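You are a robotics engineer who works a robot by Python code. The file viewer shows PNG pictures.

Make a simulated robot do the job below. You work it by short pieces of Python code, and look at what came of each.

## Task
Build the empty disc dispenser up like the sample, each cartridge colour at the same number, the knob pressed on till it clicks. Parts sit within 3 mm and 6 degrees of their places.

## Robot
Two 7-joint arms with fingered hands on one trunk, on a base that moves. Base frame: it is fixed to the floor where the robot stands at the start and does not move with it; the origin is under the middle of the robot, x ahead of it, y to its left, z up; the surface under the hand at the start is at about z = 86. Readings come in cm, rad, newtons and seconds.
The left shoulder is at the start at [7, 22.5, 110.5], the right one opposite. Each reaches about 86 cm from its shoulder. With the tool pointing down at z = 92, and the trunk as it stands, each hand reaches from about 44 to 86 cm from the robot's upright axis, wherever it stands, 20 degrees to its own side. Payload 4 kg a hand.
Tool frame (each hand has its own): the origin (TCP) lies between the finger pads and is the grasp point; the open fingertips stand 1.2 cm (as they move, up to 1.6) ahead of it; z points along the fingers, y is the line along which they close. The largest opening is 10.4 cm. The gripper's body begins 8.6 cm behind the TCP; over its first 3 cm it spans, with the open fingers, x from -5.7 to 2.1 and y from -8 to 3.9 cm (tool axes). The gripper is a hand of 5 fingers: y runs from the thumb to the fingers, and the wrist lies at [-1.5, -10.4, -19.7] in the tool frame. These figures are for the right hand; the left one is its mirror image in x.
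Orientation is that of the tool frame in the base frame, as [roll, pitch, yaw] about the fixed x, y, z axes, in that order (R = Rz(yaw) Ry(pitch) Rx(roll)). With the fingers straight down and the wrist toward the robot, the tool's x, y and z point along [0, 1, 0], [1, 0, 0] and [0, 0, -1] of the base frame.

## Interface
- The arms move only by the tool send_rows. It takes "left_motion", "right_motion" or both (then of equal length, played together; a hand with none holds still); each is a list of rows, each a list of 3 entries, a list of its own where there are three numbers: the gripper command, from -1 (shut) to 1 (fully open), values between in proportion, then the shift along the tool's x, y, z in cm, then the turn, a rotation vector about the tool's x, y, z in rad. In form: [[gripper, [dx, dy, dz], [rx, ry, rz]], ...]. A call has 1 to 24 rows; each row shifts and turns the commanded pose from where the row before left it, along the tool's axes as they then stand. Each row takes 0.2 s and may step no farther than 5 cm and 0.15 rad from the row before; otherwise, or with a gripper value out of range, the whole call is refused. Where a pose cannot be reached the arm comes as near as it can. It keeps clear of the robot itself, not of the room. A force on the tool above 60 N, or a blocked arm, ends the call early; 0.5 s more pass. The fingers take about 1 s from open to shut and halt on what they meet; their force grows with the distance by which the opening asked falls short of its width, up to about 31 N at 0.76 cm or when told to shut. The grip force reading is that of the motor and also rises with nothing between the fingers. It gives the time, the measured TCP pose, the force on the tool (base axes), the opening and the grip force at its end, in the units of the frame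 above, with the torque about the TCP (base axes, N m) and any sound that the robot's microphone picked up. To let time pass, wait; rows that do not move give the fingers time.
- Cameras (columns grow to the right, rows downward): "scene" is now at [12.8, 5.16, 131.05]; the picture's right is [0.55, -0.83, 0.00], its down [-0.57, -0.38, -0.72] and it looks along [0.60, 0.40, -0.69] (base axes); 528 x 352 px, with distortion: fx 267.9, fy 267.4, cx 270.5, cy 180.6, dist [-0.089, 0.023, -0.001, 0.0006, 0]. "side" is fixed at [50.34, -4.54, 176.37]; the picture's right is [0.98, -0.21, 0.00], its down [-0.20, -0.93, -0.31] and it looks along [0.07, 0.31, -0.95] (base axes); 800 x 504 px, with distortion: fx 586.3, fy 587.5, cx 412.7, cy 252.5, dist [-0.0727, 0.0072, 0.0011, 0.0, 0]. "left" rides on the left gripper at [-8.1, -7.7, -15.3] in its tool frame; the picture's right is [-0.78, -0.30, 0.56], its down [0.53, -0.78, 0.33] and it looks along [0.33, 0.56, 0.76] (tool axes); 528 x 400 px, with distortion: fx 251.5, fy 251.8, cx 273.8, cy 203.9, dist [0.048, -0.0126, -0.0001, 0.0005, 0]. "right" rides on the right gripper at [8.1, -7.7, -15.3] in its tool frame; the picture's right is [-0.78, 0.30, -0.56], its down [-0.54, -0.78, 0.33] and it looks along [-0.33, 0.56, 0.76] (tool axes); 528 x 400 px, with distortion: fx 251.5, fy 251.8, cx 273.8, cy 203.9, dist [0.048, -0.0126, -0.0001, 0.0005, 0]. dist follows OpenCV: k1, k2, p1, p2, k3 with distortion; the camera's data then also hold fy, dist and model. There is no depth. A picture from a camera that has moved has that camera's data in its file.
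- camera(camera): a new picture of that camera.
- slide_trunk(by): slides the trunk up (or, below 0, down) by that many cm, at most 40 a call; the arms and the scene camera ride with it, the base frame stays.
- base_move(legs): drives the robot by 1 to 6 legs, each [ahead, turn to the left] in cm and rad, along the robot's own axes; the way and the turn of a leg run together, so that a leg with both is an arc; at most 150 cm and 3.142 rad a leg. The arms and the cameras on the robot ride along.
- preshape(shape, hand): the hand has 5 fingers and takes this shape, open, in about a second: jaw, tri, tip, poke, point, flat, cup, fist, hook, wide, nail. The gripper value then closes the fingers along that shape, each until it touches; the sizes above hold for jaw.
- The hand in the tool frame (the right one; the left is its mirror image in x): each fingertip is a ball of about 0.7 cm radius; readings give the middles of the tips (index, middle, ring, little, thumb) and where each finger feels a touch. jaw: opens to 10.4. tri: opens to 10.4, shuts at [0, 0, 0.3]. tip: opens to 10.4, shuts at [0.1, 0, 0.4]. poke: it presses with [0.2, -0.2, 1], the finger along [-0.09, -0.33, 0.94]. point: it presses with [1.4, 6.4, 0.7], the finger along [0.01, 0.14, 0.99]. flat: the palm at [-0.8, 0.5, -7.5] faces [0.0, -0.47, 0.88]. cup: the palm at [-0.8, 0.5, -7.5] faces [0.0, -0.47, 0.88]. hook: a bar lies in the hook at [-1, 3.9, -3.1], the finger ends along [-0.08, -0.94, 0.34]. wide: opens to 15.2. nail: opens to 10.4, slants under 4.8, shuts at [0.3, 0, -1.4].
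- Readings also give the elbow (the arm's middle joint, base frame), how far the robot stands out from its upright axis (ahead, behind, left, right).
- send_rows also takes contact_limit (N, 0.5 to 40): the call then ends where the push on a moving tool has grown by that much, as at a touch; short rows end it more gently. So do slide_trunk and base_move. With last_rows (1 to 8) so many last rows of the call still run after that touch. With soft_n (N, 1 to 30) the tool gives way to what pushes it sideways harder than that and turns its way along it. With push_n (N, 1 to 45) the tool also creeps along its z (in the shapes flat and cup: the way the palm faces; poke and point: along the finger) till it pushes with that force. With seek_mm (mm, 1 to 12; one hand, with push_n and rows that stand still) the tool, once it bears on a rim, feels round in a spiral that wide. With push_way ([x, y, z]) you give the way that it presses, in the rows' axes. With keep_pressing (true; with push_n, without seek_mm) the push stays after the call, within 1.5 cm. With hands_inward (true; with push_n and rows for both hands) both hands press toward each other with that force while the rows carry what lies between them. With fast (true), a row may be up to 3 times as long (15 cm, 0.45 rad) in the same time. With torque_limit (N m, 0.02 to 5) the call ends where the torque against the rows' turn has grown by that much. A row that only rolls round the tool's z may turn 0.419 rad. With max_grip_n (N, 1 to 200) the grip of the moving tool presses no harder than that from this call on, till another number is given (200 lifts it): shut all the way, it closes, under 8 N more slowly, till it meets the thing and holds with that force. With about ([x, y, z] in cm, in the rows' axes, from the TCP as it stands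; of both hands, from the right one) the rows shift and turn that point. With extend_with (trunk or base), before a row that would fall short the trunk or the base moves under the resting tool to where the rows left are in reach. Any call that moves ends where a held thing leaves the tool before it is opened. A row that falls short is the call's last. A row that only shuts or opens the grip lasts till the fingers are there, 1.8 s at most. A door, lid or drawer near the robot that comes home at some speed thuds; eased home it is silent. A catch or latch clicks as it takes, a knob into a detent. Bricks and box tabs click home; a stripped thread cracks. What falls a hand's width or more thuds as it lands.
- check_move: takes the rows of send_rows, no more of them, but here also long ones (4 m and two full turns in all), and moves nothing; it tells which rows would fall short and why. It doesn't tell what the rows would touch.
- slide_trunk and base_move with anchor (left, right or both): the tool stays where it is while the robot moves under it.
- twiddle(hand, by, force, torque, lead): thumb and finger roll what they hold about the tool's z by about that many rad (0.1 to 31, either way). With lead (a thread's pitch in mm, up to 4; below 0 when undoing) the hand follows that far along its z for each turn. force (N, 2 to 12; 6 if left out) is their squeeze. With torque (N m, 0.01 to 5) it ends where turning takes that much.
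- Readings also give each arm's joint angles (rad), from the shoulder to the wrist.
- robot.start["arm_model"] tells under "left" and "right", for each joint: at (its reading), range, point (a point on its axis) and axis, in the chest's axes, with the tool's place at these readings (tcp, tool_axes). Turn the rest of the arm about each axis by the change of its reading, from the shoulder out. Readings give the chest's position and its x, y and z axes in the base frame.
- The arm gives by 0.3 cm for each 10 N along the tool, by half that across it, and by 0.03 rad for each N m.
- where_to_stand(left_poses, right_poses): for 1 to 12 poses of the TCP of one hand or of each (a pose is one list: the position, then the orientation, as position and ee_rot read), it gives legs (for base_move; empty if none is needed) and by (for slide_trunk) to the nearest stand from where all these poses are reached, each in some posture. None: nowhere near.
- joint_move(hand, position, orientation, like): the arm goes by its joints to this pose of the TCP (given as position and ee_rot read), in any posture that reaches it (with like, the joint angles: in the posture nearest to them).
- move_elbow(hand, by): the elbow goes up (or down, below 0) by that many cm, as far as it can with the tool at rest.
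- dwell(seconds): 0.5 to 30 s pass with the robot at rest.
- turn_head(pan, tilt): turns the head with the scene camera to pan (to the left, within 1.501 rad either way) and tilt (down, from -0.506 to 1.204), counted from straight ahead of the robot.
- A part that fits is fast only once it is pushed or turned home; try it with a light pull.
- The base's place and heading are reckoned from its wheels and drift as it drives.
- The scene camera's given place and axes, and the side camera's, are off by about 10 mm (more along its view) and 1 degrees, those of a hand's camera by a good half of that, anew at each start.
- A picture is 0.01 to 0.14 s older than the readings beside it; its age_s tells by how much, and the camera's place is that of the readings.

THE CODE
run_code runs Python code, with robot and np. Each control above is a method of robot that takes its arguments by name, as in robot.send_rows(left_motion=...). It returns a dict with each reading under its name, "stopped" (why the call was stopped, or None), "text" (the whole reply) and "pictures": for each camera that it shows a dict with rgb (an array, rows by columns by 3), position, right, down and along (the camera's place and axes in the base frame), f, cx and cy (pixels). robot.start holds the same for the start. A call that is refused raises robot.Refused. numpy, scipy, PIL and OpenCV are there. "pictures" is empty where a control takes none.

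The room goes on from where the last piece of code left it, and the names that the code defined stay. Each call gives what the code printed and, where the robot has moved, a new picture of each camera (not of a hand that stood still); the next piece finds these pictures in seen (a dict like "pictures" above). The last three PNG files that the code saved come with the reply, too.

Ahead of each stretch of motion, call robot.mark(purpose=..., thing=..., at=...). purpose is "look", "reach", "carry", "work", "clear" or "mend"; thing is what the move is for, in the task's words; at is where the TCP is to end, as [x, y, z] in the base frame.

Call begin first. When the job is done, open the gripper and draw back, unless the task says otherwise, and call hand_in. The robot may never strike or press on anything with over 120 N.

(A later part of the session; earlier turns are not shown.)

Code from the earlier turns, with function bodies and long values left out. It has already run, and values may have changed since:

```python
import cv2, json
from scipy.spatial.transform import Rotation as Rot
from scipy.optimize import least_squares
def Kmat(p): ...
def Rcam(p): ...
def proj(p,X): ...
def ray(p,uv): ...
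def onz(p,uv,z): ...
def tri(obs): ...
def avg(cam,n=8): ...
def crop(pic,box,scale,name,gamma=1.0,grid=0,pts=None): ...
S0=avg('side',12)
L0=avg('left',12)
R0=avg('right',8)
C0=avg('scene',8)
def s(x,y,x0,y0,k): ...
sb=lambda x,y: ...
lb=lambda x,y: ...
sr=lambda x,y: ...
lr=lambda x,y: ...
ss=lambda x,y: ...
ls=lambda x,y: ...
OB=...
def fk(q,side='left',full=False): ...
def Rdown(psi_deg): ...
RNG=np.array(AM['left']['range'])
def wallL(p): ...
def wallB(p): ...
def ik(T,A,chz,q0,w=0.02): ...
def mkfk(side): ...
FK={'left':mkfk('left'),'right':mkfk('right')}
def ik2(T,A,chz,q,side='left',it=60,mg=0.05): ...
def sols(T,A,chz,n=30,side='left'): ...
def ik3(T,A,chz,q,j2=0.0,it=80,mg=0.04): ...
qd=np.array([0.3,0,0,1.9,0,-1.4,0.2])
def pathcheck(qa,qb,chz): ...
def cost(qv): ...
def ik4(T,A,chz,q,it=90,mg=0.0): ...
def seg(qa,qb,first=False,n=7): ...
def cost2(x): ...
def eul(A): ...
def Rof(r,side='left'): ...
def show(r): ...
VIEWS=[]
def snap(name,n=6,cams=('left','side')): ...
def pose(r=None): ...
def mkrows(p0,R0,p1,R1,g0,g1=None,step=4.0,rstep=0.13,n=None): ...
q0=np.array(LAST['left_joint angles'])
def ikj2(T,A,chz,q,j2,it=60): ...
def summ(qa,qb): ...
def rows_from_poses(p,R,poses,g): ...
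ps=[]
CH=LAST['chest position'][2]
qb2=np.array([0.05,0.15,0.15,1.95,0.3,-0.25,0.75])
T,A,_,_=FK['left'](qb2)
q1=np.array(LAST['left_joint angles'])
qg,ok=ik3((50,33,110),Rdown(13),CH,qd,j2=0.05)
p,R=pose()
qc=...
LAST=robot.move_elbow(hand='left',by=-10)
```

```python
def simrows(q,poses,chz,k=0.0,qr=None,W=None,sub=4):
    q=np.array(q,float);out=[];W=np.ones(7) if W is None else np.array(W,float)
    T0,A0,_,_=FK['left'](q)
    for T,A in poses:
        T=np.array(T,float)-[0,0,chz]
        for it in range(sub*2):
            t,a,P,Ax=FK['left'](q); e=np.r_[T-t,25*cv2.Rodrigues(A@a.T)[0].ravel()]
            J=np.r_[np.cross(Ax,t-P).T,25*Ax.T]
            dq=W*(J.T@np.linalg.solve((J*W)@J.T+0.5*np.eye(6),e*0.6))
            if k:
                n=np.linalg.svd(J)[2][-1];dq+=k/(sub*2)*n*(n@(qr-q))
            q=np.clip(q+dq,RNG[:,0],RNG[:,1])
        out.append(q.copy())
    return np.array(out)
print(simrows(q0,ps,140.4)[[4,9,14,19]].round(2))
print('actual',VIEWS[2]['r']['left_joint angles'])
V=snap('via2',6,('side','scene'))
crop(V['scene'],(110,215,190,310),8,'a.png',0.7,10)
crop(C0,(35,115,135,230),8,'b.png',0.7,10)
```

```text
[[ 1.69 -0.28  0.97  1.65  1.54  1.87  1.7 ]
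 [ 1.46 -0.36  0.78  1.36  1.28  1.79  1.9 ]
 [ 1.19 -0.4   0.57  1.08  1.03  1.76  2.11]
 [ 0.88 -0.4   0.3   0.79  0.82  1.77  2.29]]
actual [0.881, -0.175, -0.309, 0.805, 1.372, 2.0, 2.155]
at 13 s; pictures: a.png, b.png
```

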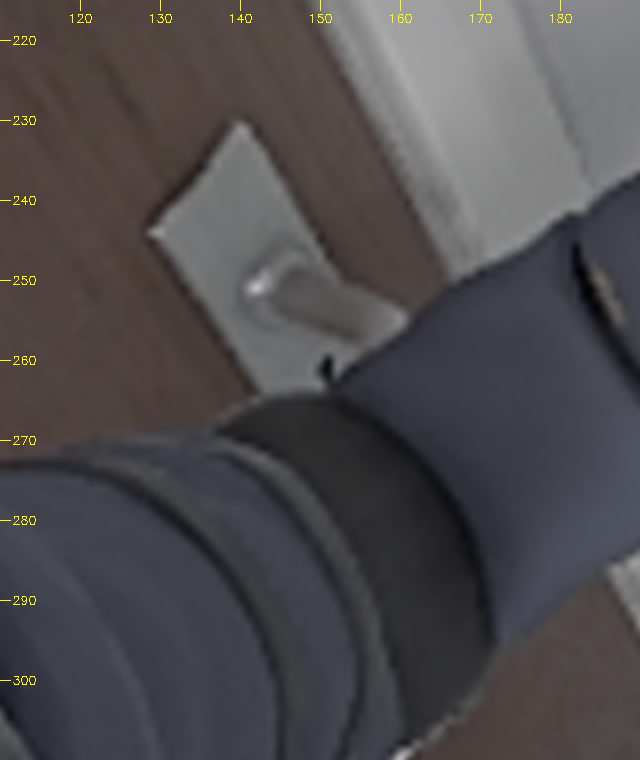

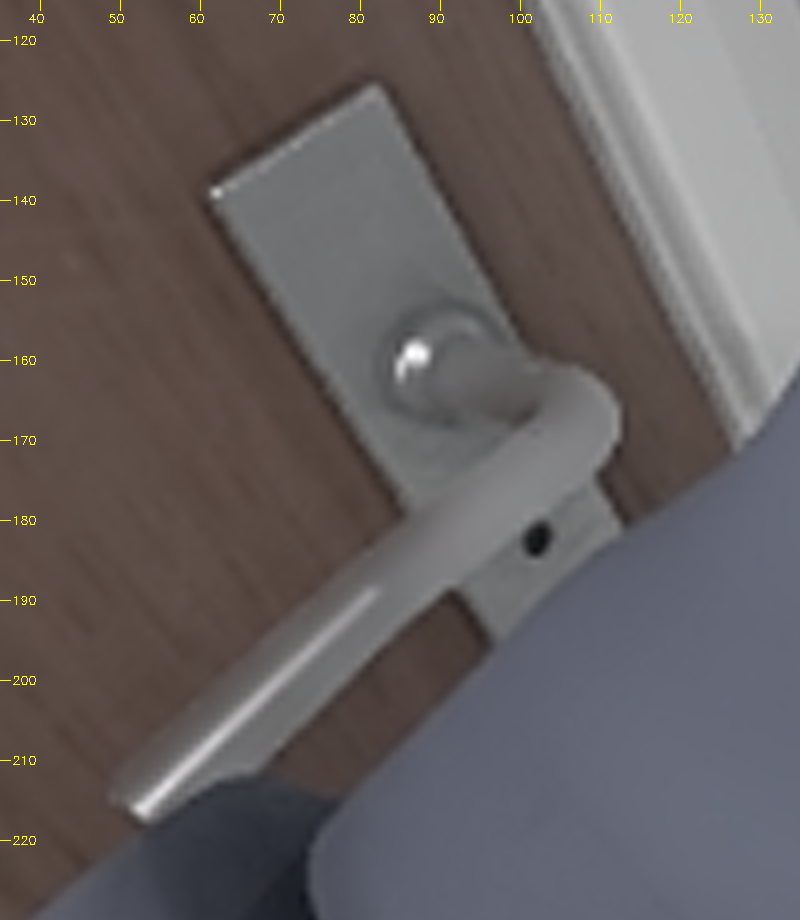

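```python
print('handle',tri([(C0,(35+130/8,115+800/8)),(S0,(108,146))]))
def Rz(a): return Rot.from_euler('z',a).as_matrix()
def ikj(T,A,q,j,val,it=50):
    q=np.array(q,float);row=np.zeros(7);row[j]=10
    for i in range(it):
        t,a,P,Ax=FK['left'](q); e=np.r_[T-t,25*cv2.Rodrigues(A@a.T)[0].ravel(),10*(val-q[j])]
        if np.linalg.norm(e)<0.02:break
        J=np.r_[np.cross(Ax,t-P).T,25*Ax.T,[row]]
        dq=J.T@np.linalg.solve(J@J.T+0.5*np.eye(7),e); m=np.abs(dq).max()
        if m>0.3:dq*=0.3/m
        q=q+dq
    return q,np.linalg.norm(e)<0.1
def evalstand(c,h,chz,psis=(-55,-32,-10,13,35,58,80)):
    Rh=Rz(np.radians(h));o=np.array([c[0],c[1],chz])
    print('stand',c,h,chz,'shoulder',(o+Rh@[7,22.5,0]).round(1))
    for nm,T in dict(base=(48.5,32,96),baseH=(48.5,32,104),pins=(45,15,93),pur=(77,23,94.5),pink=(74,38.6,94.5),ring=(52,47,89)).items():
        out=[]
        for psi in psis:
            best=None;worst=99
            for j3 in (-0.5,-1.0,-1.5,-2.0):
                q,ok=ikj(Rh.T@(np.array(T)-o),Rh.T@Rdown(psi),[0.8,0.8,j3,1.6,0.7,-1.1,1.0],2,j3)
                if not ok: continue
                mg=np.minimum(q-RNG[:,0],RNG[:,1]-q).min();el=o+Rh@FK['left'](q)[2][3];worst=min(worst,wallL(el))
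                if j3==-1.0:best=mg
            out.append(f"{psi}:"+(f"{best:.2f}/w{worst:.0f}" if best is not None else 'X'))
        print('  ',nm,' '.join(out))
evalstand((3,-17),-20,132)
evalstand((5,-22),-10,130)
evalstand((8,-24),0,130)
```

```text
handle (array([ 14.64500093,  45.9346456 , 100.71154219]), [0.29, 0.29])
stand (3, -17) -20 132 shoulder [ 17.3   1.7 132. ]
   base -55:-1.01/w14 -32:0.39/w13 -10:-0.61/w13 13:-0.44/w13 35:0.10/w13 58:0.47/w13 80:0.52/w15
   baseH -55:X -32:X -10:X 13:X 35:X 58:0.31/w13 80:0.42/w13
   pins -55:0.50/w14 -32:0.37/w14 -10:0.25/w14 13:0.17/w15 35:0.15/w17 58:0.18/w18 80:0.26/w19
   pur -55:X -32:0.67/w28 -10:0.95/w26 13:1.10/w25 35:1.02/w27 58:0.75/w31 80:0.55/w35
   pink -55:X -32:X -10:0.15/w30 13:0.70/w24 35:0.82/w24 58:0.78/w26 80:0.56/w31
   ring -55:X -32:0.47/w18 -10:0.83/w18 13:-1.20/w16 35:-0.26/w16 58:0.84/w16 80:0.92/w17
stand (5, -22) -10 130 shoulder [ 15.8  -1.1 130. ]
   base -55:-0.04/w16 -32:-0.53/w15 -10:0.56/w15 13:0.28/w15 35:0.57/w15 58:0.54/w15 80:0.59/w16
   baseH -55:-0.01/w15 -32:-0.70/w15 -10:X 13:-0.64/w15 35:0.40/w15 58:0.46/w15 80:0.51/w16
   pins -55:0.12/w16 -32:0.42/w15 -10:0.30/w15 13:0.21/w16 35:0.17/w17 58:0.20/w18 80:0.23/w20
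   pur -55:X -32:0.38/w34 -10:0.80/w29 13:0.98/w29 35:1.00/w30 58:0.75/w33 80:0.58/w39
   pink -55:X -32:X -10:X 13:0.38/w30 35:0.60/w28 58:0.56/w31 80:X
   ring -55:X -32:X -10:-0.03/w19 13:-0.07/w18 35:0.95/w17 58:0.99/w18 80:1.07/w18
stand (8, -24) 0 130 shoulder [ 15.   -1.5 130. ]
   base -55:0.46/w16 -32:0.35/w15 -10:0.57/w15 13:0.69/w15 35:0.60/w15 58:0.57/w16 80:0.60/w17
   baseH -55:0.52/w16 -32:0.45/w15 -10:0.66/w15 13:0.61/w15 35:0.52/w15 58:0.49/w15 80:0.48/w16
   pins -55:0.60/w16 -32:0.45/w15 -10:0.33/w15 13:0.23/w16 35:0.20/w16 58:0.22/w18 80:0.14/w20
   pur -55:X -32:X -10:0.71/w31 13:0.91/w30 35:0.95/w31 58:0.76/w34 80:0.54/w40
   pink -55:X -32:X -10:X 13:X 35:0.48/w30 58:0.42/w33 80:X
   ring -55:X -32:X -10:0.45/w20 13:0.69/w18 35:1.11/w17 58:1.17/w18 80:1.00/w19
at 13 s; pictures: none, as the robot has not moved
```

```python
robot.mark(purpose='look',thing='room to the right of the robot',at=pose()[0].tolist())
LAST=robot.turn_head(pan=-1.35,tilt=0.85);show(LAST)
Cr=avg('scene',4);crop(Cr,(0,0,528,352),2.2,'a.png',0.8,40)
crop(VIEWS[1]['right'],(0,0,528,400),2.2,'b.png',0.8,40)
```

```text
t 15.1 stopped None pos [64.32, 29.26, 132.17] rot [0.457, 1.179, 0.216] F [0.4, -0.3, 0.4] T [0.04, -0.02, -0.01] open 10.41 grip 0.1
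  q [0.309, 0.445, -0.335, 1.838, 1.951, 0.799, -0.094] elbow [17.99, 35.77, 112.43] wall 12.3 chest [0.13, 0.01, 140.35]
at 15 s; pictures: scene, side, a.png, b.png
```

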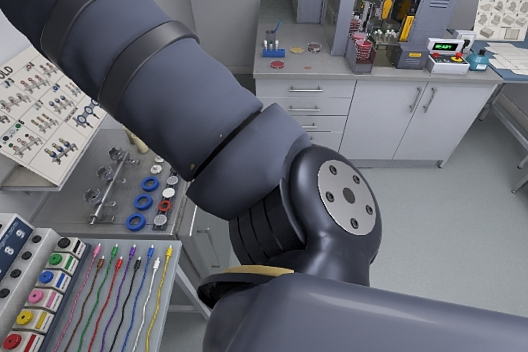

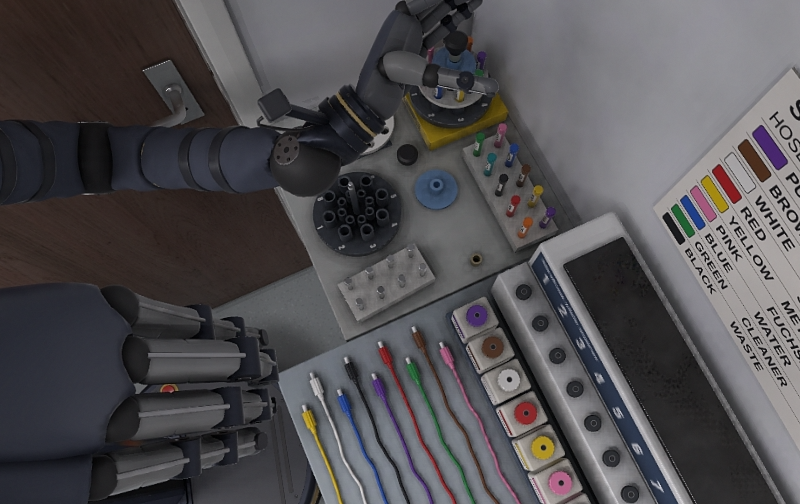

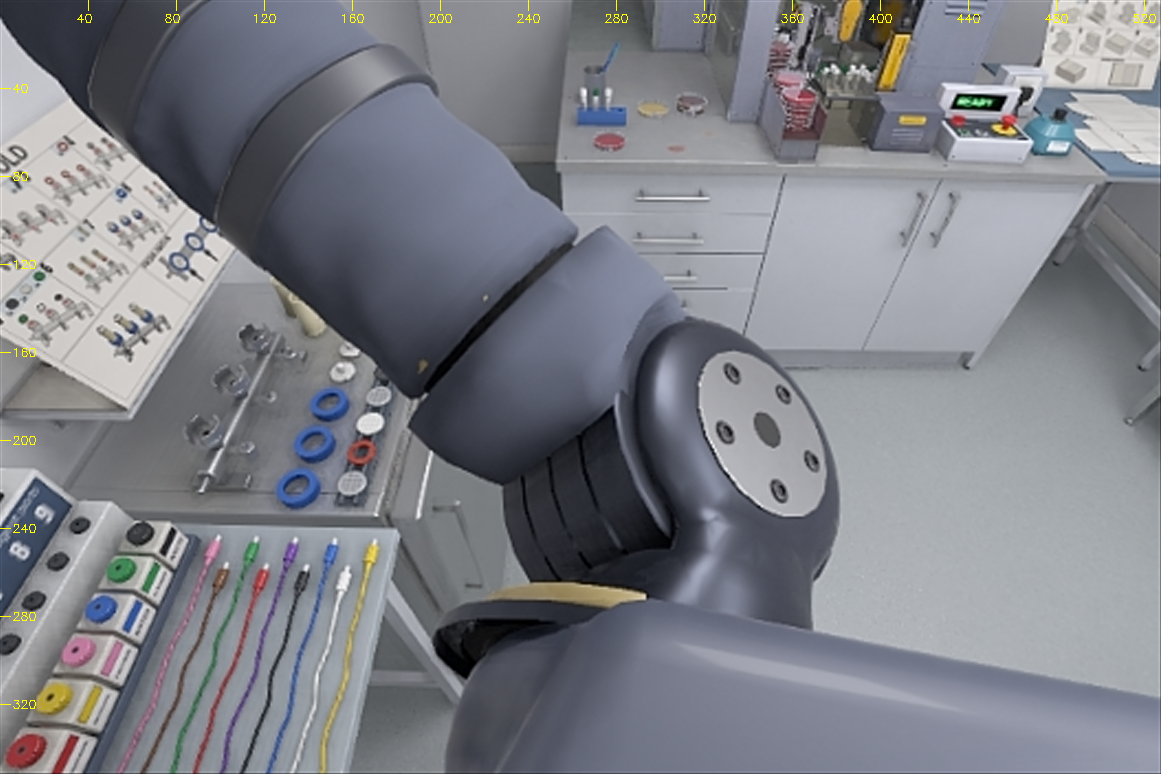

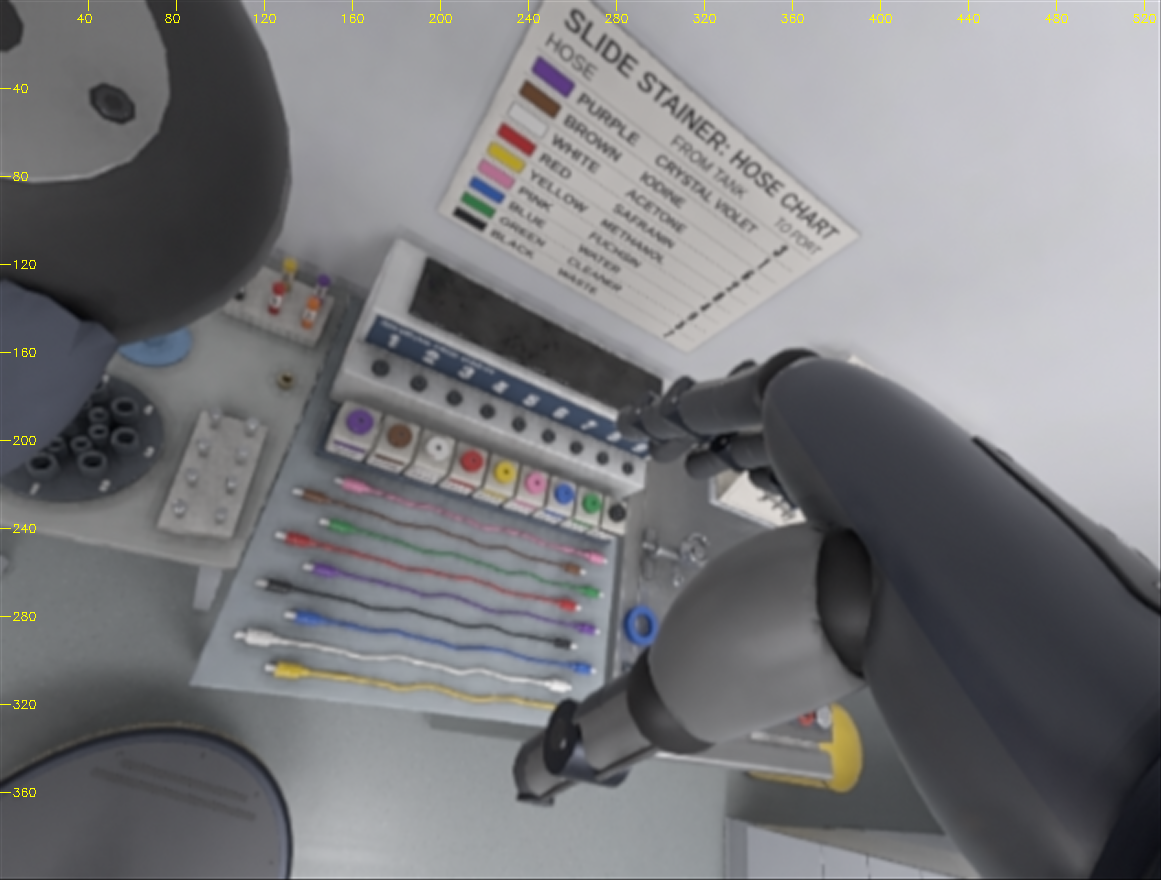

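```python
Rr=VIEWS[1]['right']
print('corner',tri([(Rr,(87,312)),(S0,(281,372))]),tri([(R0,(91,309)),(Rr,(87,312))]))
print('far corner',onz(Cr,(181,241),86).round(1))
print('base edge',onz(Rr,[(70,329),(110,338),(130,365),(30,341)],22).round(1))
print('board low-left',tri([(R0,(424,183)),(Rr,(323,228))]))
print('board top-left',tri([(R0,(517,99)),(Rr,(388,163))]))
print('board low (scene)',onz(Cr,[(60,190),(100,115)],100).round(1))
evalstand((6,-17.5),-8,130,psis=(-55,-32,-10,13,35,58,80,100))
```

```text
corner (array([31.32918278, 10.21155919, 80.96930696]), [0.96, 0.96]) (array([ 30.07975797,   9.0371329 , 128.15261574]), [0.18, 0.18])
far corner [[ 43.  -41.4  86. ]]
base edge [[ 24.3  11.3  22. ]
 [ 25.8  -3.7  22. ]
 [ 19.4 -16.6  22. ]
 [ 17.2  20.1  22. ]]
board low-left (array([ 70.28801355, -30.16242321, 112.35799428]), [0.73, 0.73])
board top-left (array([ 93.60339979, -37.90599946, 127.21783662]), [0.16, 0.16])
board low (scene) [[ 80.3 -42.1 100. ]
 [ 92.9 -79.  100. ]]
stand (6, -17.5) -8 130 shoulder [ 16.1   3.8 130. ]
   base -55:0.09/w11 -32:-0.30/w10 -10:0.59/w10 13:0.51/w10 35:0.43/w10 58:0.42/w11 80:0.48/w12 100:0.33/w13
   baseH -55:0.16/w11 -32:-0.20/w10 -10:-0.59/w10 13:0.40/w10 35:0.34/w10 58:0.33/w10 80:0.40/w11 100:0.19/w13
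   pins -55:0.44/w11 -32:0.31/w11 -10:0.20/w11 13:0.12/w12 35:0.11/w13 58:0.16/w16 80:0.03/w18 100:-0.09/w20
   pur -55:X -32:0.72/w27 -10:0.98/w24 13:1.11/w24 35:0.90/w26 58:0.65/w30 80:0.48/w35 100:0.27/w43
   pink -55:X -32:X -10:0.43/w25 13:0.78/w22 35:0.88/w22 58:0.83/w24 80:0.60/w29 100:X
   ring -55:X -32:0.14/w14 -10:-0.07/w13 13:0.24/w12 35:0.92/w12 58:0.98/w13 80:0.99/w13 100:0.72/w15
at 15 s; pictures: none, as the robot has not moved
```

```python
robot.mark(purpose='mend',thing='stand with room for the left elbow',at=[62,8,130])
LAST=robot.base_move(legs=[[0,-1.29],[18.2,0]]);show(LAST);print(LAST['robot x, y, heading'],LAST['stands out'])
```

```text
t 20.3 stopped None pos [49.68, -72.22, 132.02] rot [0.464, 1.183, -1.087] F [0.7, 0.0, 0.6] T [-0.07, 0.0, 0.02] open 10.41 grip 0.0
  q [0.309, 0.443, -0.335, 1.836, 1.95, 0.799, -0.093] elbow [43.95, -25.18, 112.23] wall 77.6 chest [4.6, -17.59, 140.45]
[4.75, -17.26, -1.307] [68.0, 27.0, 43.4, 36.5]
at 20 s; pictures: scene, right, left, side
```

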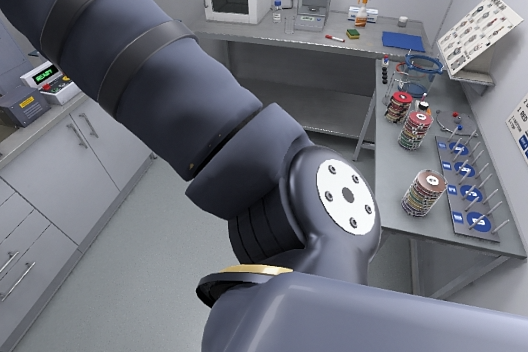

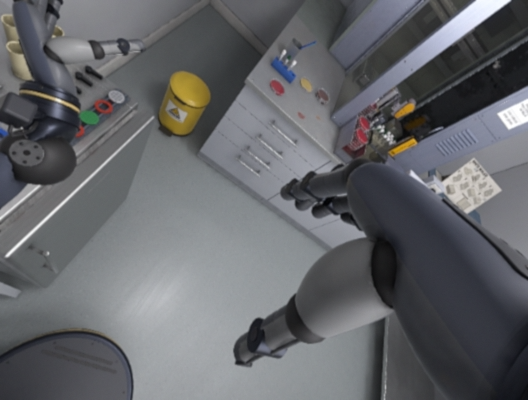

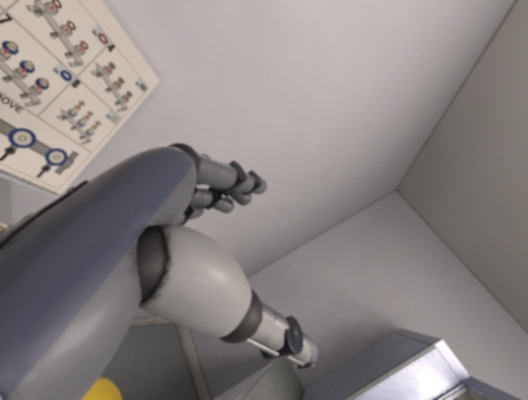

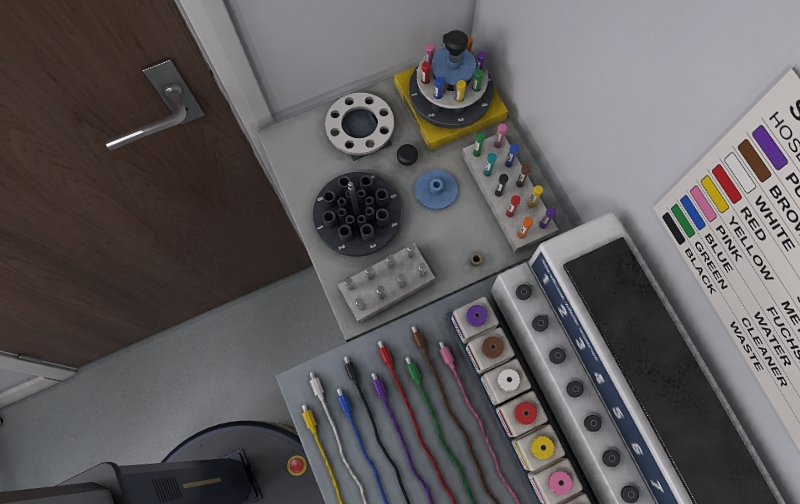

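```python
S1=avg('side',16)
def chest(r=None):
    r=r or LAST; return np.array(r['chest position'],float),np.array(r['chest axes'],float).T
o,Rc=chest();print(Rc.round(3))
Tl=np.array([47,42,-17.]);Al=Rdown(28)
ql,ok=ikj(Tl,Al,[0.8,0.8,-1.2,1.6,0.7,-1.1,1.0],2,-1.3);print(ql.round(2),ok)
qn=np.array(LAST['left_joint angles'])
for t in np.linspace(0,1,6):
    T,A,P,_=FK['left'](qn+(ql-qn)*t);print((o+Rc@T).round(0),(o+Rc@P[3]).round(0))
LAST=robot.joint_move(hand='left',position=(o+Rc@Tl).tolist(),orientation=eul(Rc@Al),like=ql.tolist());show(LAST)
```

```text
[[ 0.258  0.966  0.001]
 [-0.966  0.258 -0.002]
 [-0.002 -0.     1.   ]]
[ 1.4   1.5  -1.3   2.14  1.03 -1.39  1.16] True
[ 49. -72. 132.] [ 44. -26. 112.]
[ 35. -73. 141.] [ 51. -28. 118.]
[ 27. -71. 138.] [ 56. -28. 125.]
[ 30. -67. 130.] [ 59. -25. 132.]
[ 43. -62. 124.] [ 61. -20. 137.]
[ 57. -52. 123.] [ 61. -14. 140.]
t 24.1 stopped None pos [57.26, -52.21, 123.3] rot [-3.137, 0.002, 0.745] F [-0.3, -0.3, 0.6] T [0.0, 0.03, 0.01] open 10.41 grip 0.1
  q [1.271, 1.491, -1.164, 2.138, 1.026, -1.396, 1.15] elbow [60.93, -14.14, 139.68] wall 70.6 chest [4.57, -17.29, 140.29]
at 24 s; pictures: scene, right, left, side
```

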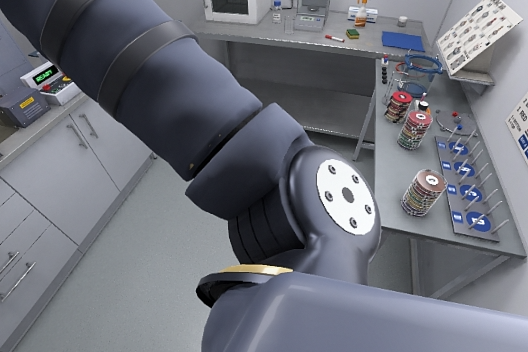

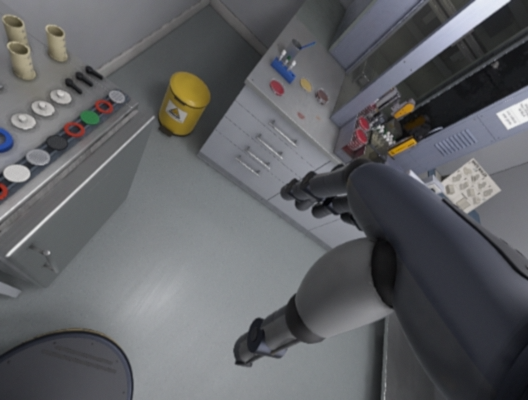

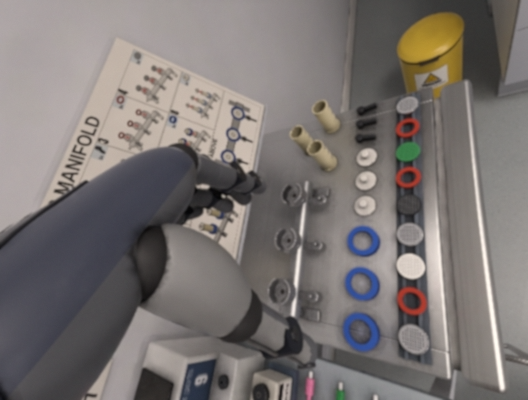

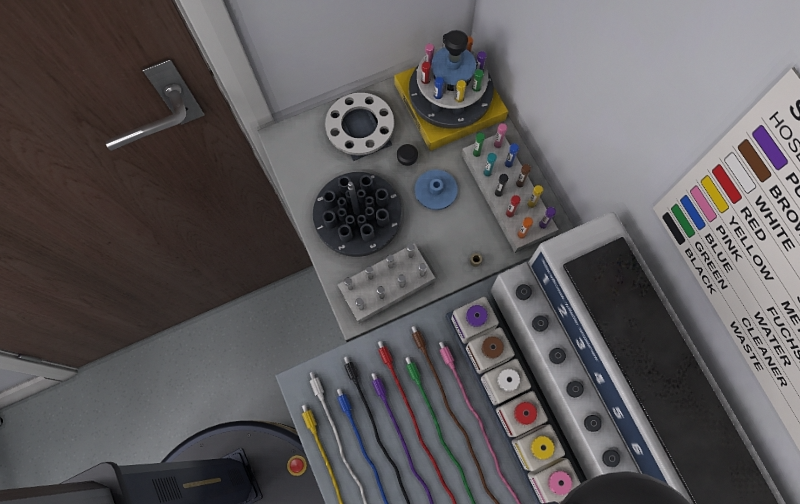

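```python
robot.mark(purpose='reach',thing='guide ring of the dispenser',at=[55,20,114])
LAST=robot.base_move(legs=[[0,1.21]]);show(LAST);print(LAST['robot x, y, heading'])
LAST=robot.turn_head(pan=0.85,tilt=0.8)
V=snap('hi',8,('left','side'))
LAST=robot.slide_trunk(by=-9);show(LAST)
V=snap('hover0',8,('left','side','scene'))
```

```text
t 27.9 stopped None pos [56.43, 19.07, 123.22] rot [-3.138, -0.002, 1.95] F [-0.3, -0.1, -0.7] T [-0.01, -0.01, 0.0] open 10.41 grip 0.1
  q [1.267, 1.487, -1.162, 2.136, 1.021, -1.403, 1.157] elbow [22.4, 36.43, 139.8] wall 12.7 chest [4.61, -17.16, 140.33]
[4.74, -17.53, -0.113]
t 32.0 stopped None pos [56.31, 18.93, 114.29] rot [-3.139, -0.002, 1.948] F [-0.4, 0.4, 0.7] T [0.0, 0.02, 0.03] open 10.41 grip 0.1
  q [1.295, 1.491, -1.199, 2.138, 1.018, -1.393, 1.162] elbow [22.52, 36.23, 131.39] wall 12.9 chest [4.64, -17.12, 131.65]
at 32 s; pictures: scene, right, left, side
```

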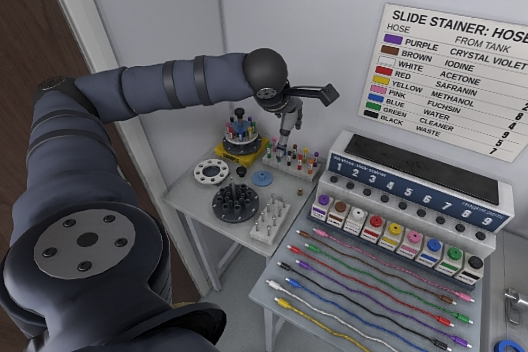

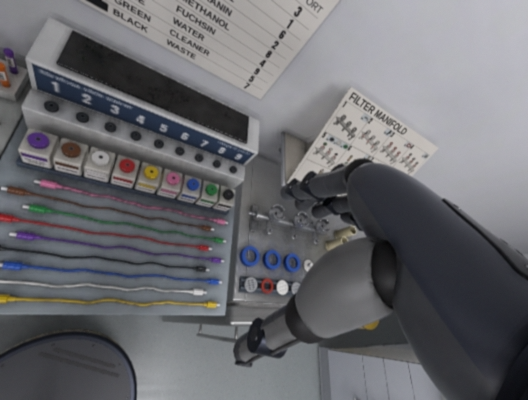

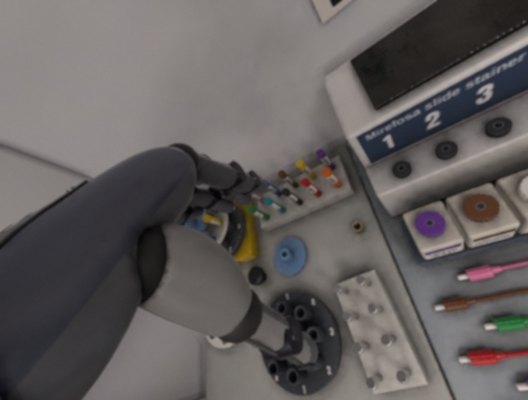

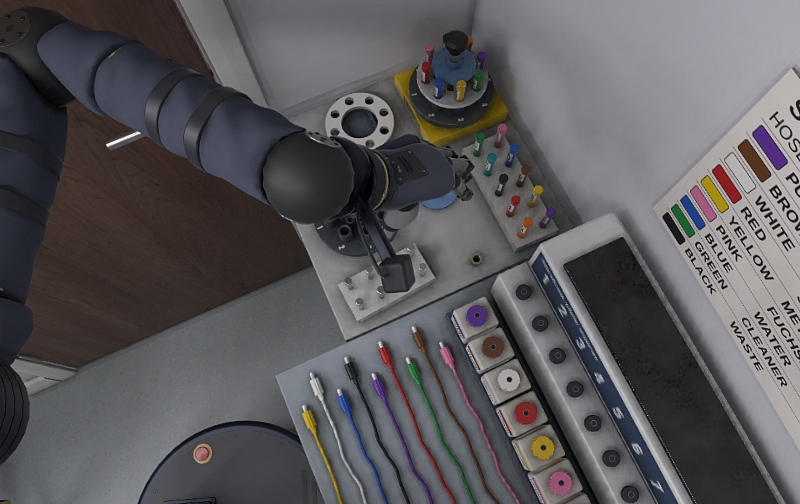

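```python
for v in VIEWS: print(v['name'],v['r']['left_position'],v['left']['position'] if 'left' in v else None)
crop(VIEWS[-2]['left'],(190,150,440,400),5,'a.png',0.7,20)
crop(VIEWS[-1]['left'],(190,140,440,400),5,'b.png',0.7,20)
crop(VIEWS[-1]['scene'],(185,100,335,255),8,'c.png',0.7,10)
```

```text
start [41.62, 44.76, 111.55] [ 34.07  36.57 126.73]
raised [41.58, 44.77, 141.42] [ 34.04  36.53 156.68]
via1 [56.12, 26.22, 129.6] [ 54.97  11.58 117.82]
via2 [64.4, 29.37, 132.21] None
hi [56.45, 19.03, 123.23] [ 52.41   8.56 138.56]
hover0 [56.31, 18.93, 114.29] [ 52.39   8.6  129.55]
at 32 s; pictures: a.png, b.png, c.png
```

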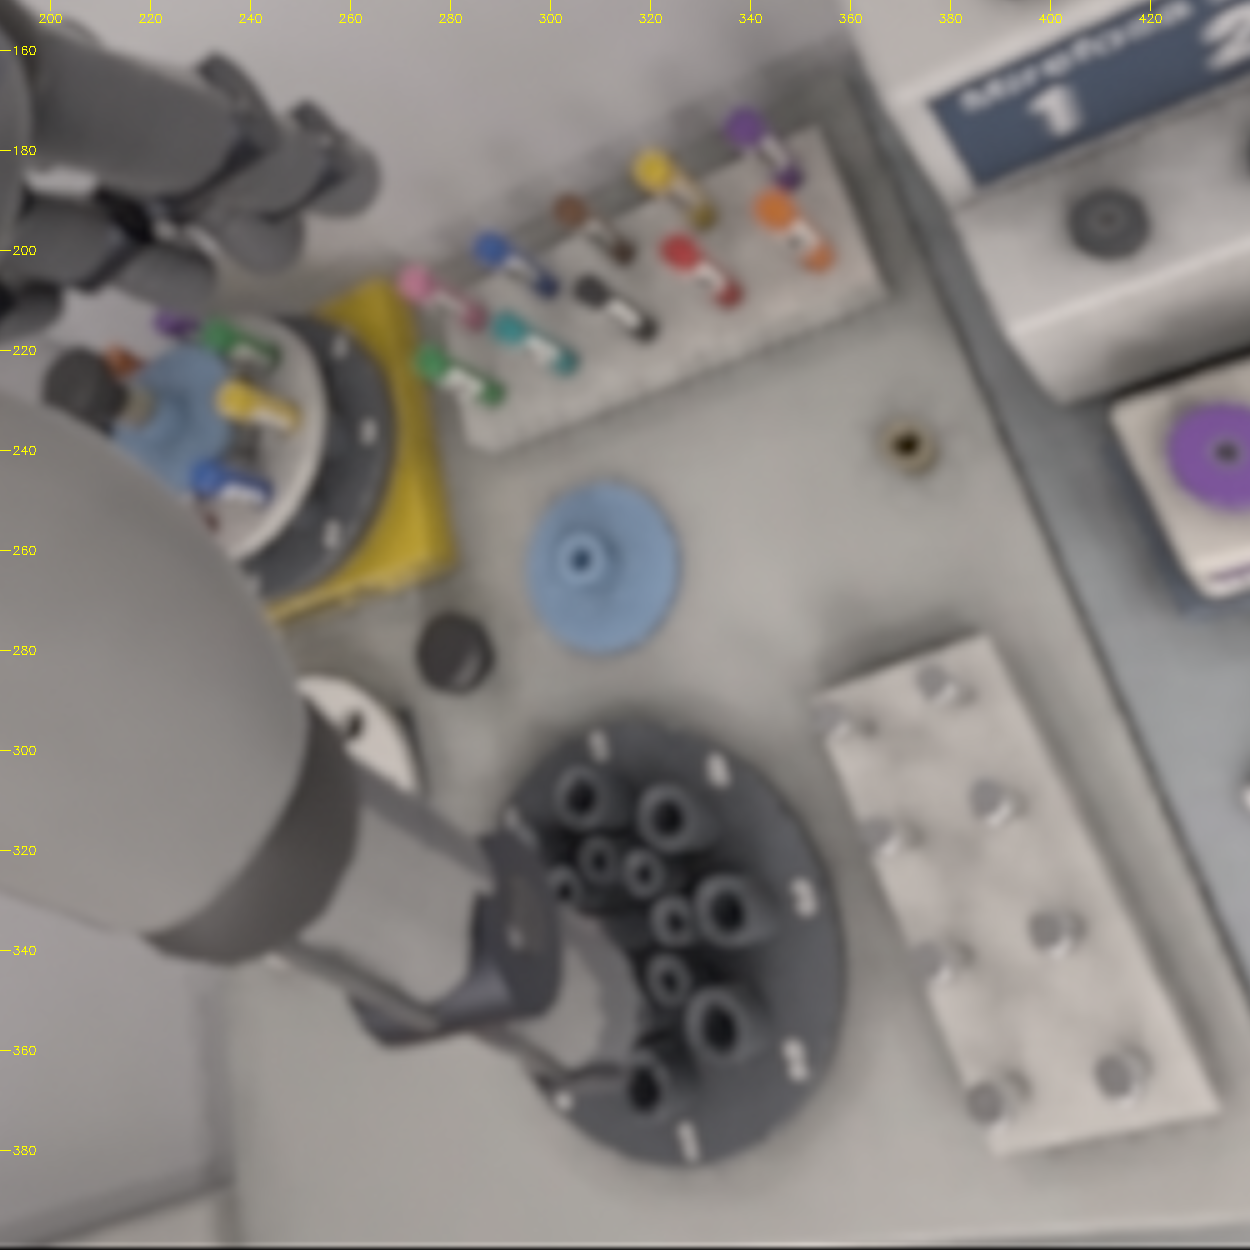

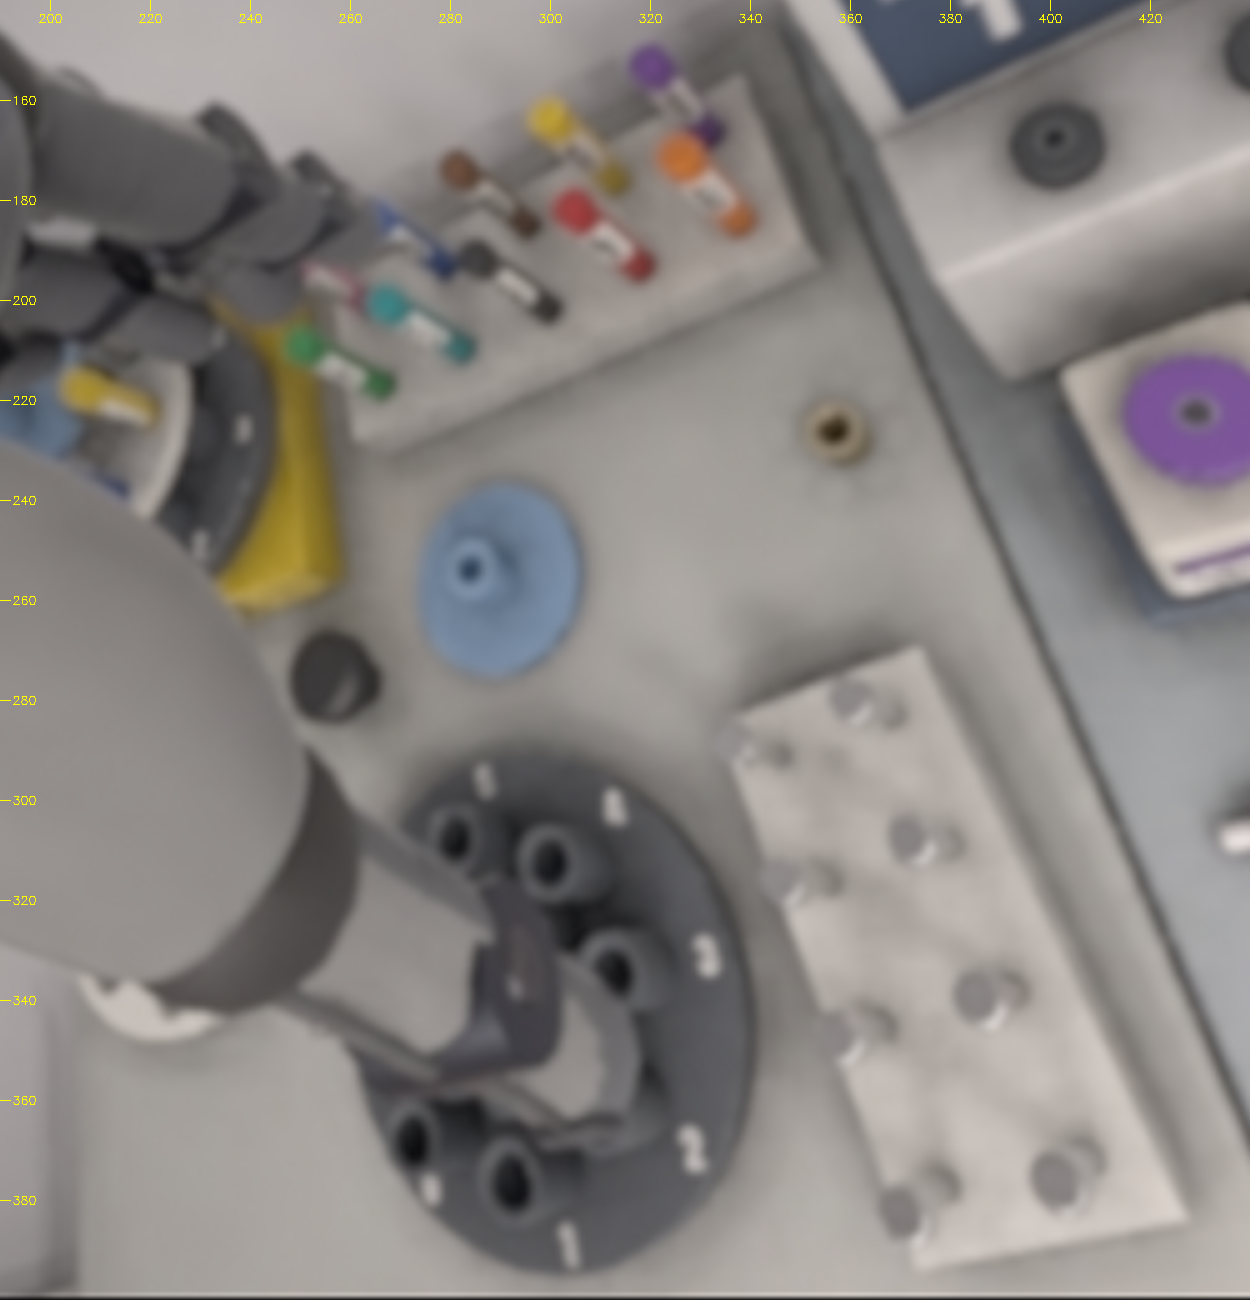

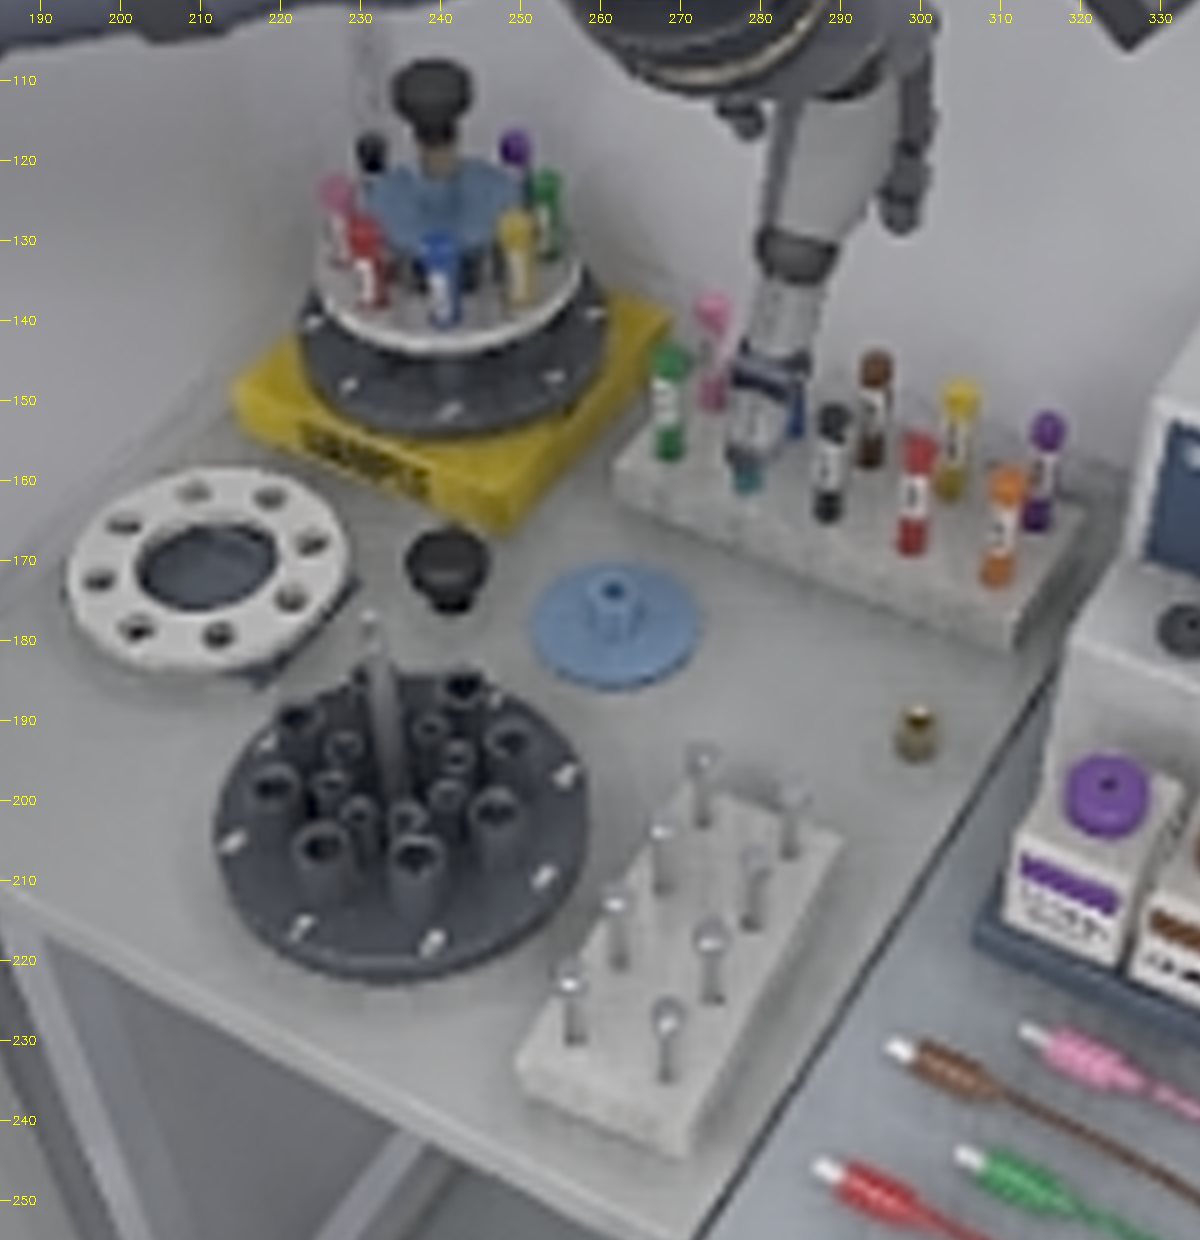

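```python
from scipy.ndimage import map_coordinates, gaussian_filter
PICS={'side':S1,'start':L0,'raised':VIEWS[1]['left'],'hi':VIEWS[4]['left'],'hover0':VIEWS[5]['left'],'scene':VIEWS[5]['scene']}
KIND={'side':'side','start':'hand','raised':'hand','hi':'hand','hover0':'hand','scene':'scene'}
OLD={'start','raised'}
OBS={k:{} for k in PICS}
for k,(a_,b_) in OB.items():
    if k in('rackc1','rackc2','pinA','s_knob'):continue
    OBS['side'][k]=a_;OBS['start'][k]=b_
def addobs(view,x0,y0,k,d):
    for n,(x,y) in d.items(): OBS[view][n]=(x0+x/k,y0+y/k)
addobs('side',305,160,8,dict(i4=(513,404),n4=(712,515),n5=(704,286)))
addobs('start',360,130,8,dict(i7=(385,601)))
addobs('side',315,85,10,dict(r1=(195,465),r2=(339,588),r3=(546,581),r4=(688,447),r5=(683,267),r6=(538,150),r7=(338,155),r8=(196,285)))
addobs('start',275,160,9,dict(r1=(514,862),r2=(608,679),r3=(549,500),r4=(394,432),r5=(232,501),r6=(151,657),r7=(187,828),r8=(334,918)))
addobs('raised',290,110,5,dict(o1=(845,746),o2=(881,669),o3=(838,592),o4=(744,561),o5=(658,589),o6=(622,657),o7=(658,732),o8=(749,771),i1=(795,708),i2=(815,668),i3=(793,629),i5=(699,625),i6=(679,663),i7=(700,701),i8=(747,720),post=(732,621),plate=(534,455),bush=(763,260),
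 r4=(386,676),r3=(452,707),r2=(479,776),r1=(446,841),r8=(376,859),r7=(312,822),r6=(292,755),r5=(321,697),green=(352,346),pink=(304,301),blue=(361,250),teal=(411,292),black=(473,236),brown=(419,196),red=(537,177),yellow=(480,136),orange=(603,115),purple=(545,80),n1=(887,795),n2=(940,688),n3=(875,579),n8=(751,826),s_n1=(243,601),s_n2=(302,531),s_n3=(293,447),s_red=(174,534),s_blue=(217,480),s_yel=(214,417),s_green=(167,386)))
addobs('hi',190,150,5,dict(o5=(582,798),o4=(668,818),o3=(728,911),o2=(718,1028),o1=(644,1090),i5=(599,860),i4=(643,873),i3=(674,921),i2=(669,980),n5=(599,746),n4=(718,770),n3=(804,897),n2=(795,1060),n1=(688,1141),plate=(581,559),bush=(907,444),green=(431,359),pink=(415,283),blue=(490,247),teal=(508,327),black=(589,290),brown=(569,210),red=(679,251),yellow=(653,170),orange=(774,209),purple=(744,126),s_n2=(333,535),s_n3=(369,431),s_yel=(232,400),s_blue=(206,477),s_green=(216,335)))
addobs('hover0',190,140,5,dict(o5=(456,840),o4=(549,863),o3=(615,972),o1=(512,1181),o8=(414,1140),n5=(485,780),n4=(615,806),n3=(707,956),n2=(692,1149),n1=(569,1246),plate=(470,569),bush=(835,430),green=(301,345),teal=(384,302),black=(477,259),brown=(458,169),red=(573,209),yellow=(550,118),orange=(682,155),purple=(652,65),s_n3=(243,429)))
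addobs('scene',185,100,8,dict(o1=(323,846),o2=(416,855),o3=(495,807),o4=(509,739),o5=(465,684),o7=(296,717),o8=(275,783),n1=(301,926),n2=(432,943),n3=(544,877),n4=(565,775),n8=(231,841),post=(370,617),plate=(613,591),bush=(918,715),r1=(137,627),r2=(218,634),r3=(291,596),r4=(313,541),r5=(270,496),r6=(195,492),r7=(124,524),r8=(99,578),green=(670,358),pink=(713,305),black=(833,415),brown=(876,364),red=(920,447),yellow=(960,393),orange=(1009,481),purple=(1049,425),s_n1=(349,385),s_n2=(450,410),s_n3=(555,377)))
def corr(p,d,w=None):
    q=dict(p);R=Rcam(p);pos=np.array(p['position'],float)+R.T@d[:3];R=Rot.from_rotvec(d[3:6]).as_matrix().T@R
    if w is not None:
        W=Rot.from_rotvec(w[3:6]).as_matrix();c=np.array([50,30,100.]);pos=W@(pos-c)+c+w[:3];R=R@W.T
    q['position']=pos;q['right'],q['down'],q['along']=R;return q
def proj(p,X):
    Xc=(np.atleast_2d(np.array(X,float))-p['position'])@Rcam(p).T
    x,y=Xc[:,0]/Xc[:,2],Xc[:,1]/Xc[:,2];k1,k2,p1,p2,k3=p['dist'];r2=x*x+y*y;f=1+k1*r2+k2*r2*r2+k3*r2**3
    return np.c_[p['f']*(x*f+2*p1*x*y+p2*(r2+2*x*x))+p['cx'],p['fy']*(y*f+p1*(r2+2*y*y)+2*p2*x*y)+p['cy']]
PT={}
def bundle(verbose=True,extra=None):
    global CAL,PT,CP
    names=sorted({n for v in OBS for n in OBS[v] if sum(n in OBS[u] for u in OBS)>=2})
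    hv=[v for v in OBS if KIND[v]=='hand']
    free=[n for n in names if not(n[0] in 'oir' and n[1:].isdigit())]
    X0_=np.array([PT[n] if n in PT else tri([(PICS[v],OBS[v][n]) for v in OBS if n in OBS[v]])[0] for n in free])
    g0=CAL['g'] if 'CAL' in globals() else np.array([48.5,32,192.6,4.5,91,2.35,90.7,52,47,192,4.5,89])
    def unpack(x):
        c={'hand':x[0:6],'side':x[6:12],'scene':x[12:18],'old':np.array([x[18],x[19],0,0,0,x[20]]),'g':x[21:33]}
        pv=x[33:33+6*len(hv)].reshape(-1,6);P=dict(zip(free,x[33+6*len(hv):].reshape(-1,3)));g=c['g']
        for i in range(8):
            a=np.radians(g[2]+45*i);u=np.array([np.cos(a),np.sin(a)])
            P[f'o{i+1}']=np.r_[g[:2]+g[3]*u,g[4]];P[f'i{i+1}']=np.r_[g[:2]+g[5]*u,g[6]]
            a=np.radians(g[9]+45*i);P[f'r{i+1}']=np.r_[g[7:9]+g[10]*np.array([np.cos(a),np.sin(a)]),g[11]]
        cp={}
        for v in OBS:
            d=c[KIND[v]]+(pv[hv.index(v)] if v in hv else 0)
            cp[v]=corr(PICS[v],d,c['old'] if v in OLD else None)
        return c,pv,P,cp
    def res(x):
        c,pv,P,cp=unpack(x);out=[]
        for v in OBS:
            ns=[n for n in OBS[v] if n in P]
            e=(proj(cp[v],[P[n] for n in ns])-np.array([OBS[v][n] for n in ns]))/0.3
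            e=e/(1+(e**2).sum(1,keepdims=True)/6)**0.25
            out.append(e.ravel())
        out+=[c['hand'][:3]/0.4,c['hand'][3:]/0.008,c['side'][:3]/1.2,c['side'][3:]/0.017,c['scene'][:3]/1.2,c['scene'][3:]/0.017,x[18:20]/0.6,x[20:21]/0.012,(pv[:,:3]/0.04).ravel(),(pv[:,3:]/0.002).ravel()]
        if extra: out.append(extra(c,P))
        return np.concatenate(out)
    x0=np.r_[np.zeros(21),g0,np.zeros(6*len(hv)),X0_.ravel()]
    r=least_squares(res,x0,x_scale='jac',max_nfev=25)
    CAL,pv,PT,CP=unpack(r.x)
    sd=np.sqrt(np.diag(np.linalg.inv(r.jac.T@r.jac)))
    if verbose:
        for k in CAL:print(k,CAL[k].round(3))
        print('sd hand',sd[:6].round(3),'sd g',sd[21:33].round(2))
        for v in OBS:
            ns=[n for n in OBS[v] if n in PT];e=np.linalg.norm(proj(CP[v],[PT[n] for n in ns])-np.array([OBS[v][n] for n in ns]),axis=1)
            print(v,'rms',np.sqrt((e**2).mean()).round(2),[(n,round(x,1)) for n,x in zip(ns,e) if x>0.9],pv[hv.index(v)].round(3) if v in hv else '')
bundle()
for n in PT:
    if not(n[0] in 'oir' and n[1:].isdigit()):print(n,PT[n].round(2))
```

```text
hand [-0.018  0.058  0.327  0.    -0.002 -0.005]
side [-0.436  1.034 -1.677 -0.     0.003  0.01 ]
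scene [ 0.084 -0.775 -0.785 -0.009  0.004  0.003]
old [ 0.194 -0.025  0.     0.     0.    -0.008]
g [ 48.552  31.891 192.147   4.614  90.972   2.413  90.613  52.157  48.119
 192.1     4.63   88.696]
sd hand [0.358 0.357 0.359 0.004 0.003 0.005] sd g [0.4  0.37 0.37 0.02 0.4  0.01 0.4  0.45 0.38 0.39 0.02 0.42]
side rms 0.22 [] 
start rms 0.29 [] [ 0.005  0.007 -0.006 -0.001 -0.001  0.001]
raised rms 0.29 [('post', np.float64(1.0))] [-0.004 -0.007  0.008  0.001  0.    -0.   ]
hi rms 0.23 [] [-0.003 -0.008  0.015  0.001 -0.001 -0.   ]
hover0 rms 0.23 [] [ 0.002  0.009 -0.013 -0.001  0.001 -0.001]
scene rms 0.27 [] 
black [72.08 29.76 94.66]
blue [75.18 34.51 94.61]
brown [75.98 30.57 94.66]
bush [65.75 19.73 88.31]
green [70.42 37.6  94.63]
n1 [42.14 30.53 88.31]
n2 [44.97 26.4  88.25]
n3 [49.95 25.47 88.3 ]
n4 [54.14 28.37 88.18]
n5 [55.01 33.16 88.6 ]
n8 [43.05 35.54 88.23]
orange [73.72 21.83 94.81]
pink [74.3  38.42 94.74]
plate [62.4  33.47 89.02]
post [48.54 31.88 99.17]
purple [77.65 22.71 94.71]
red [72.88 25.79 94.75]
s_blue [65.6  46.55 98.72]
s_green [72.08 46.53 98.79]
s_n1 [62.31 49.82 91.32]
s_n2 [64.2  45.14 91.35]
s_n3 [68.9  43.26 91.35]
s_pur [73.49 49.87 98.78]
s_red [64.26 49.84 98.73]
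s_yel [68.84 45.18 98.84]
teal [71.23 33.66 94.69]
yellow [76.8  26.63 94.8 ]
at 32 s; pictures: none, as the robot has not moved
```

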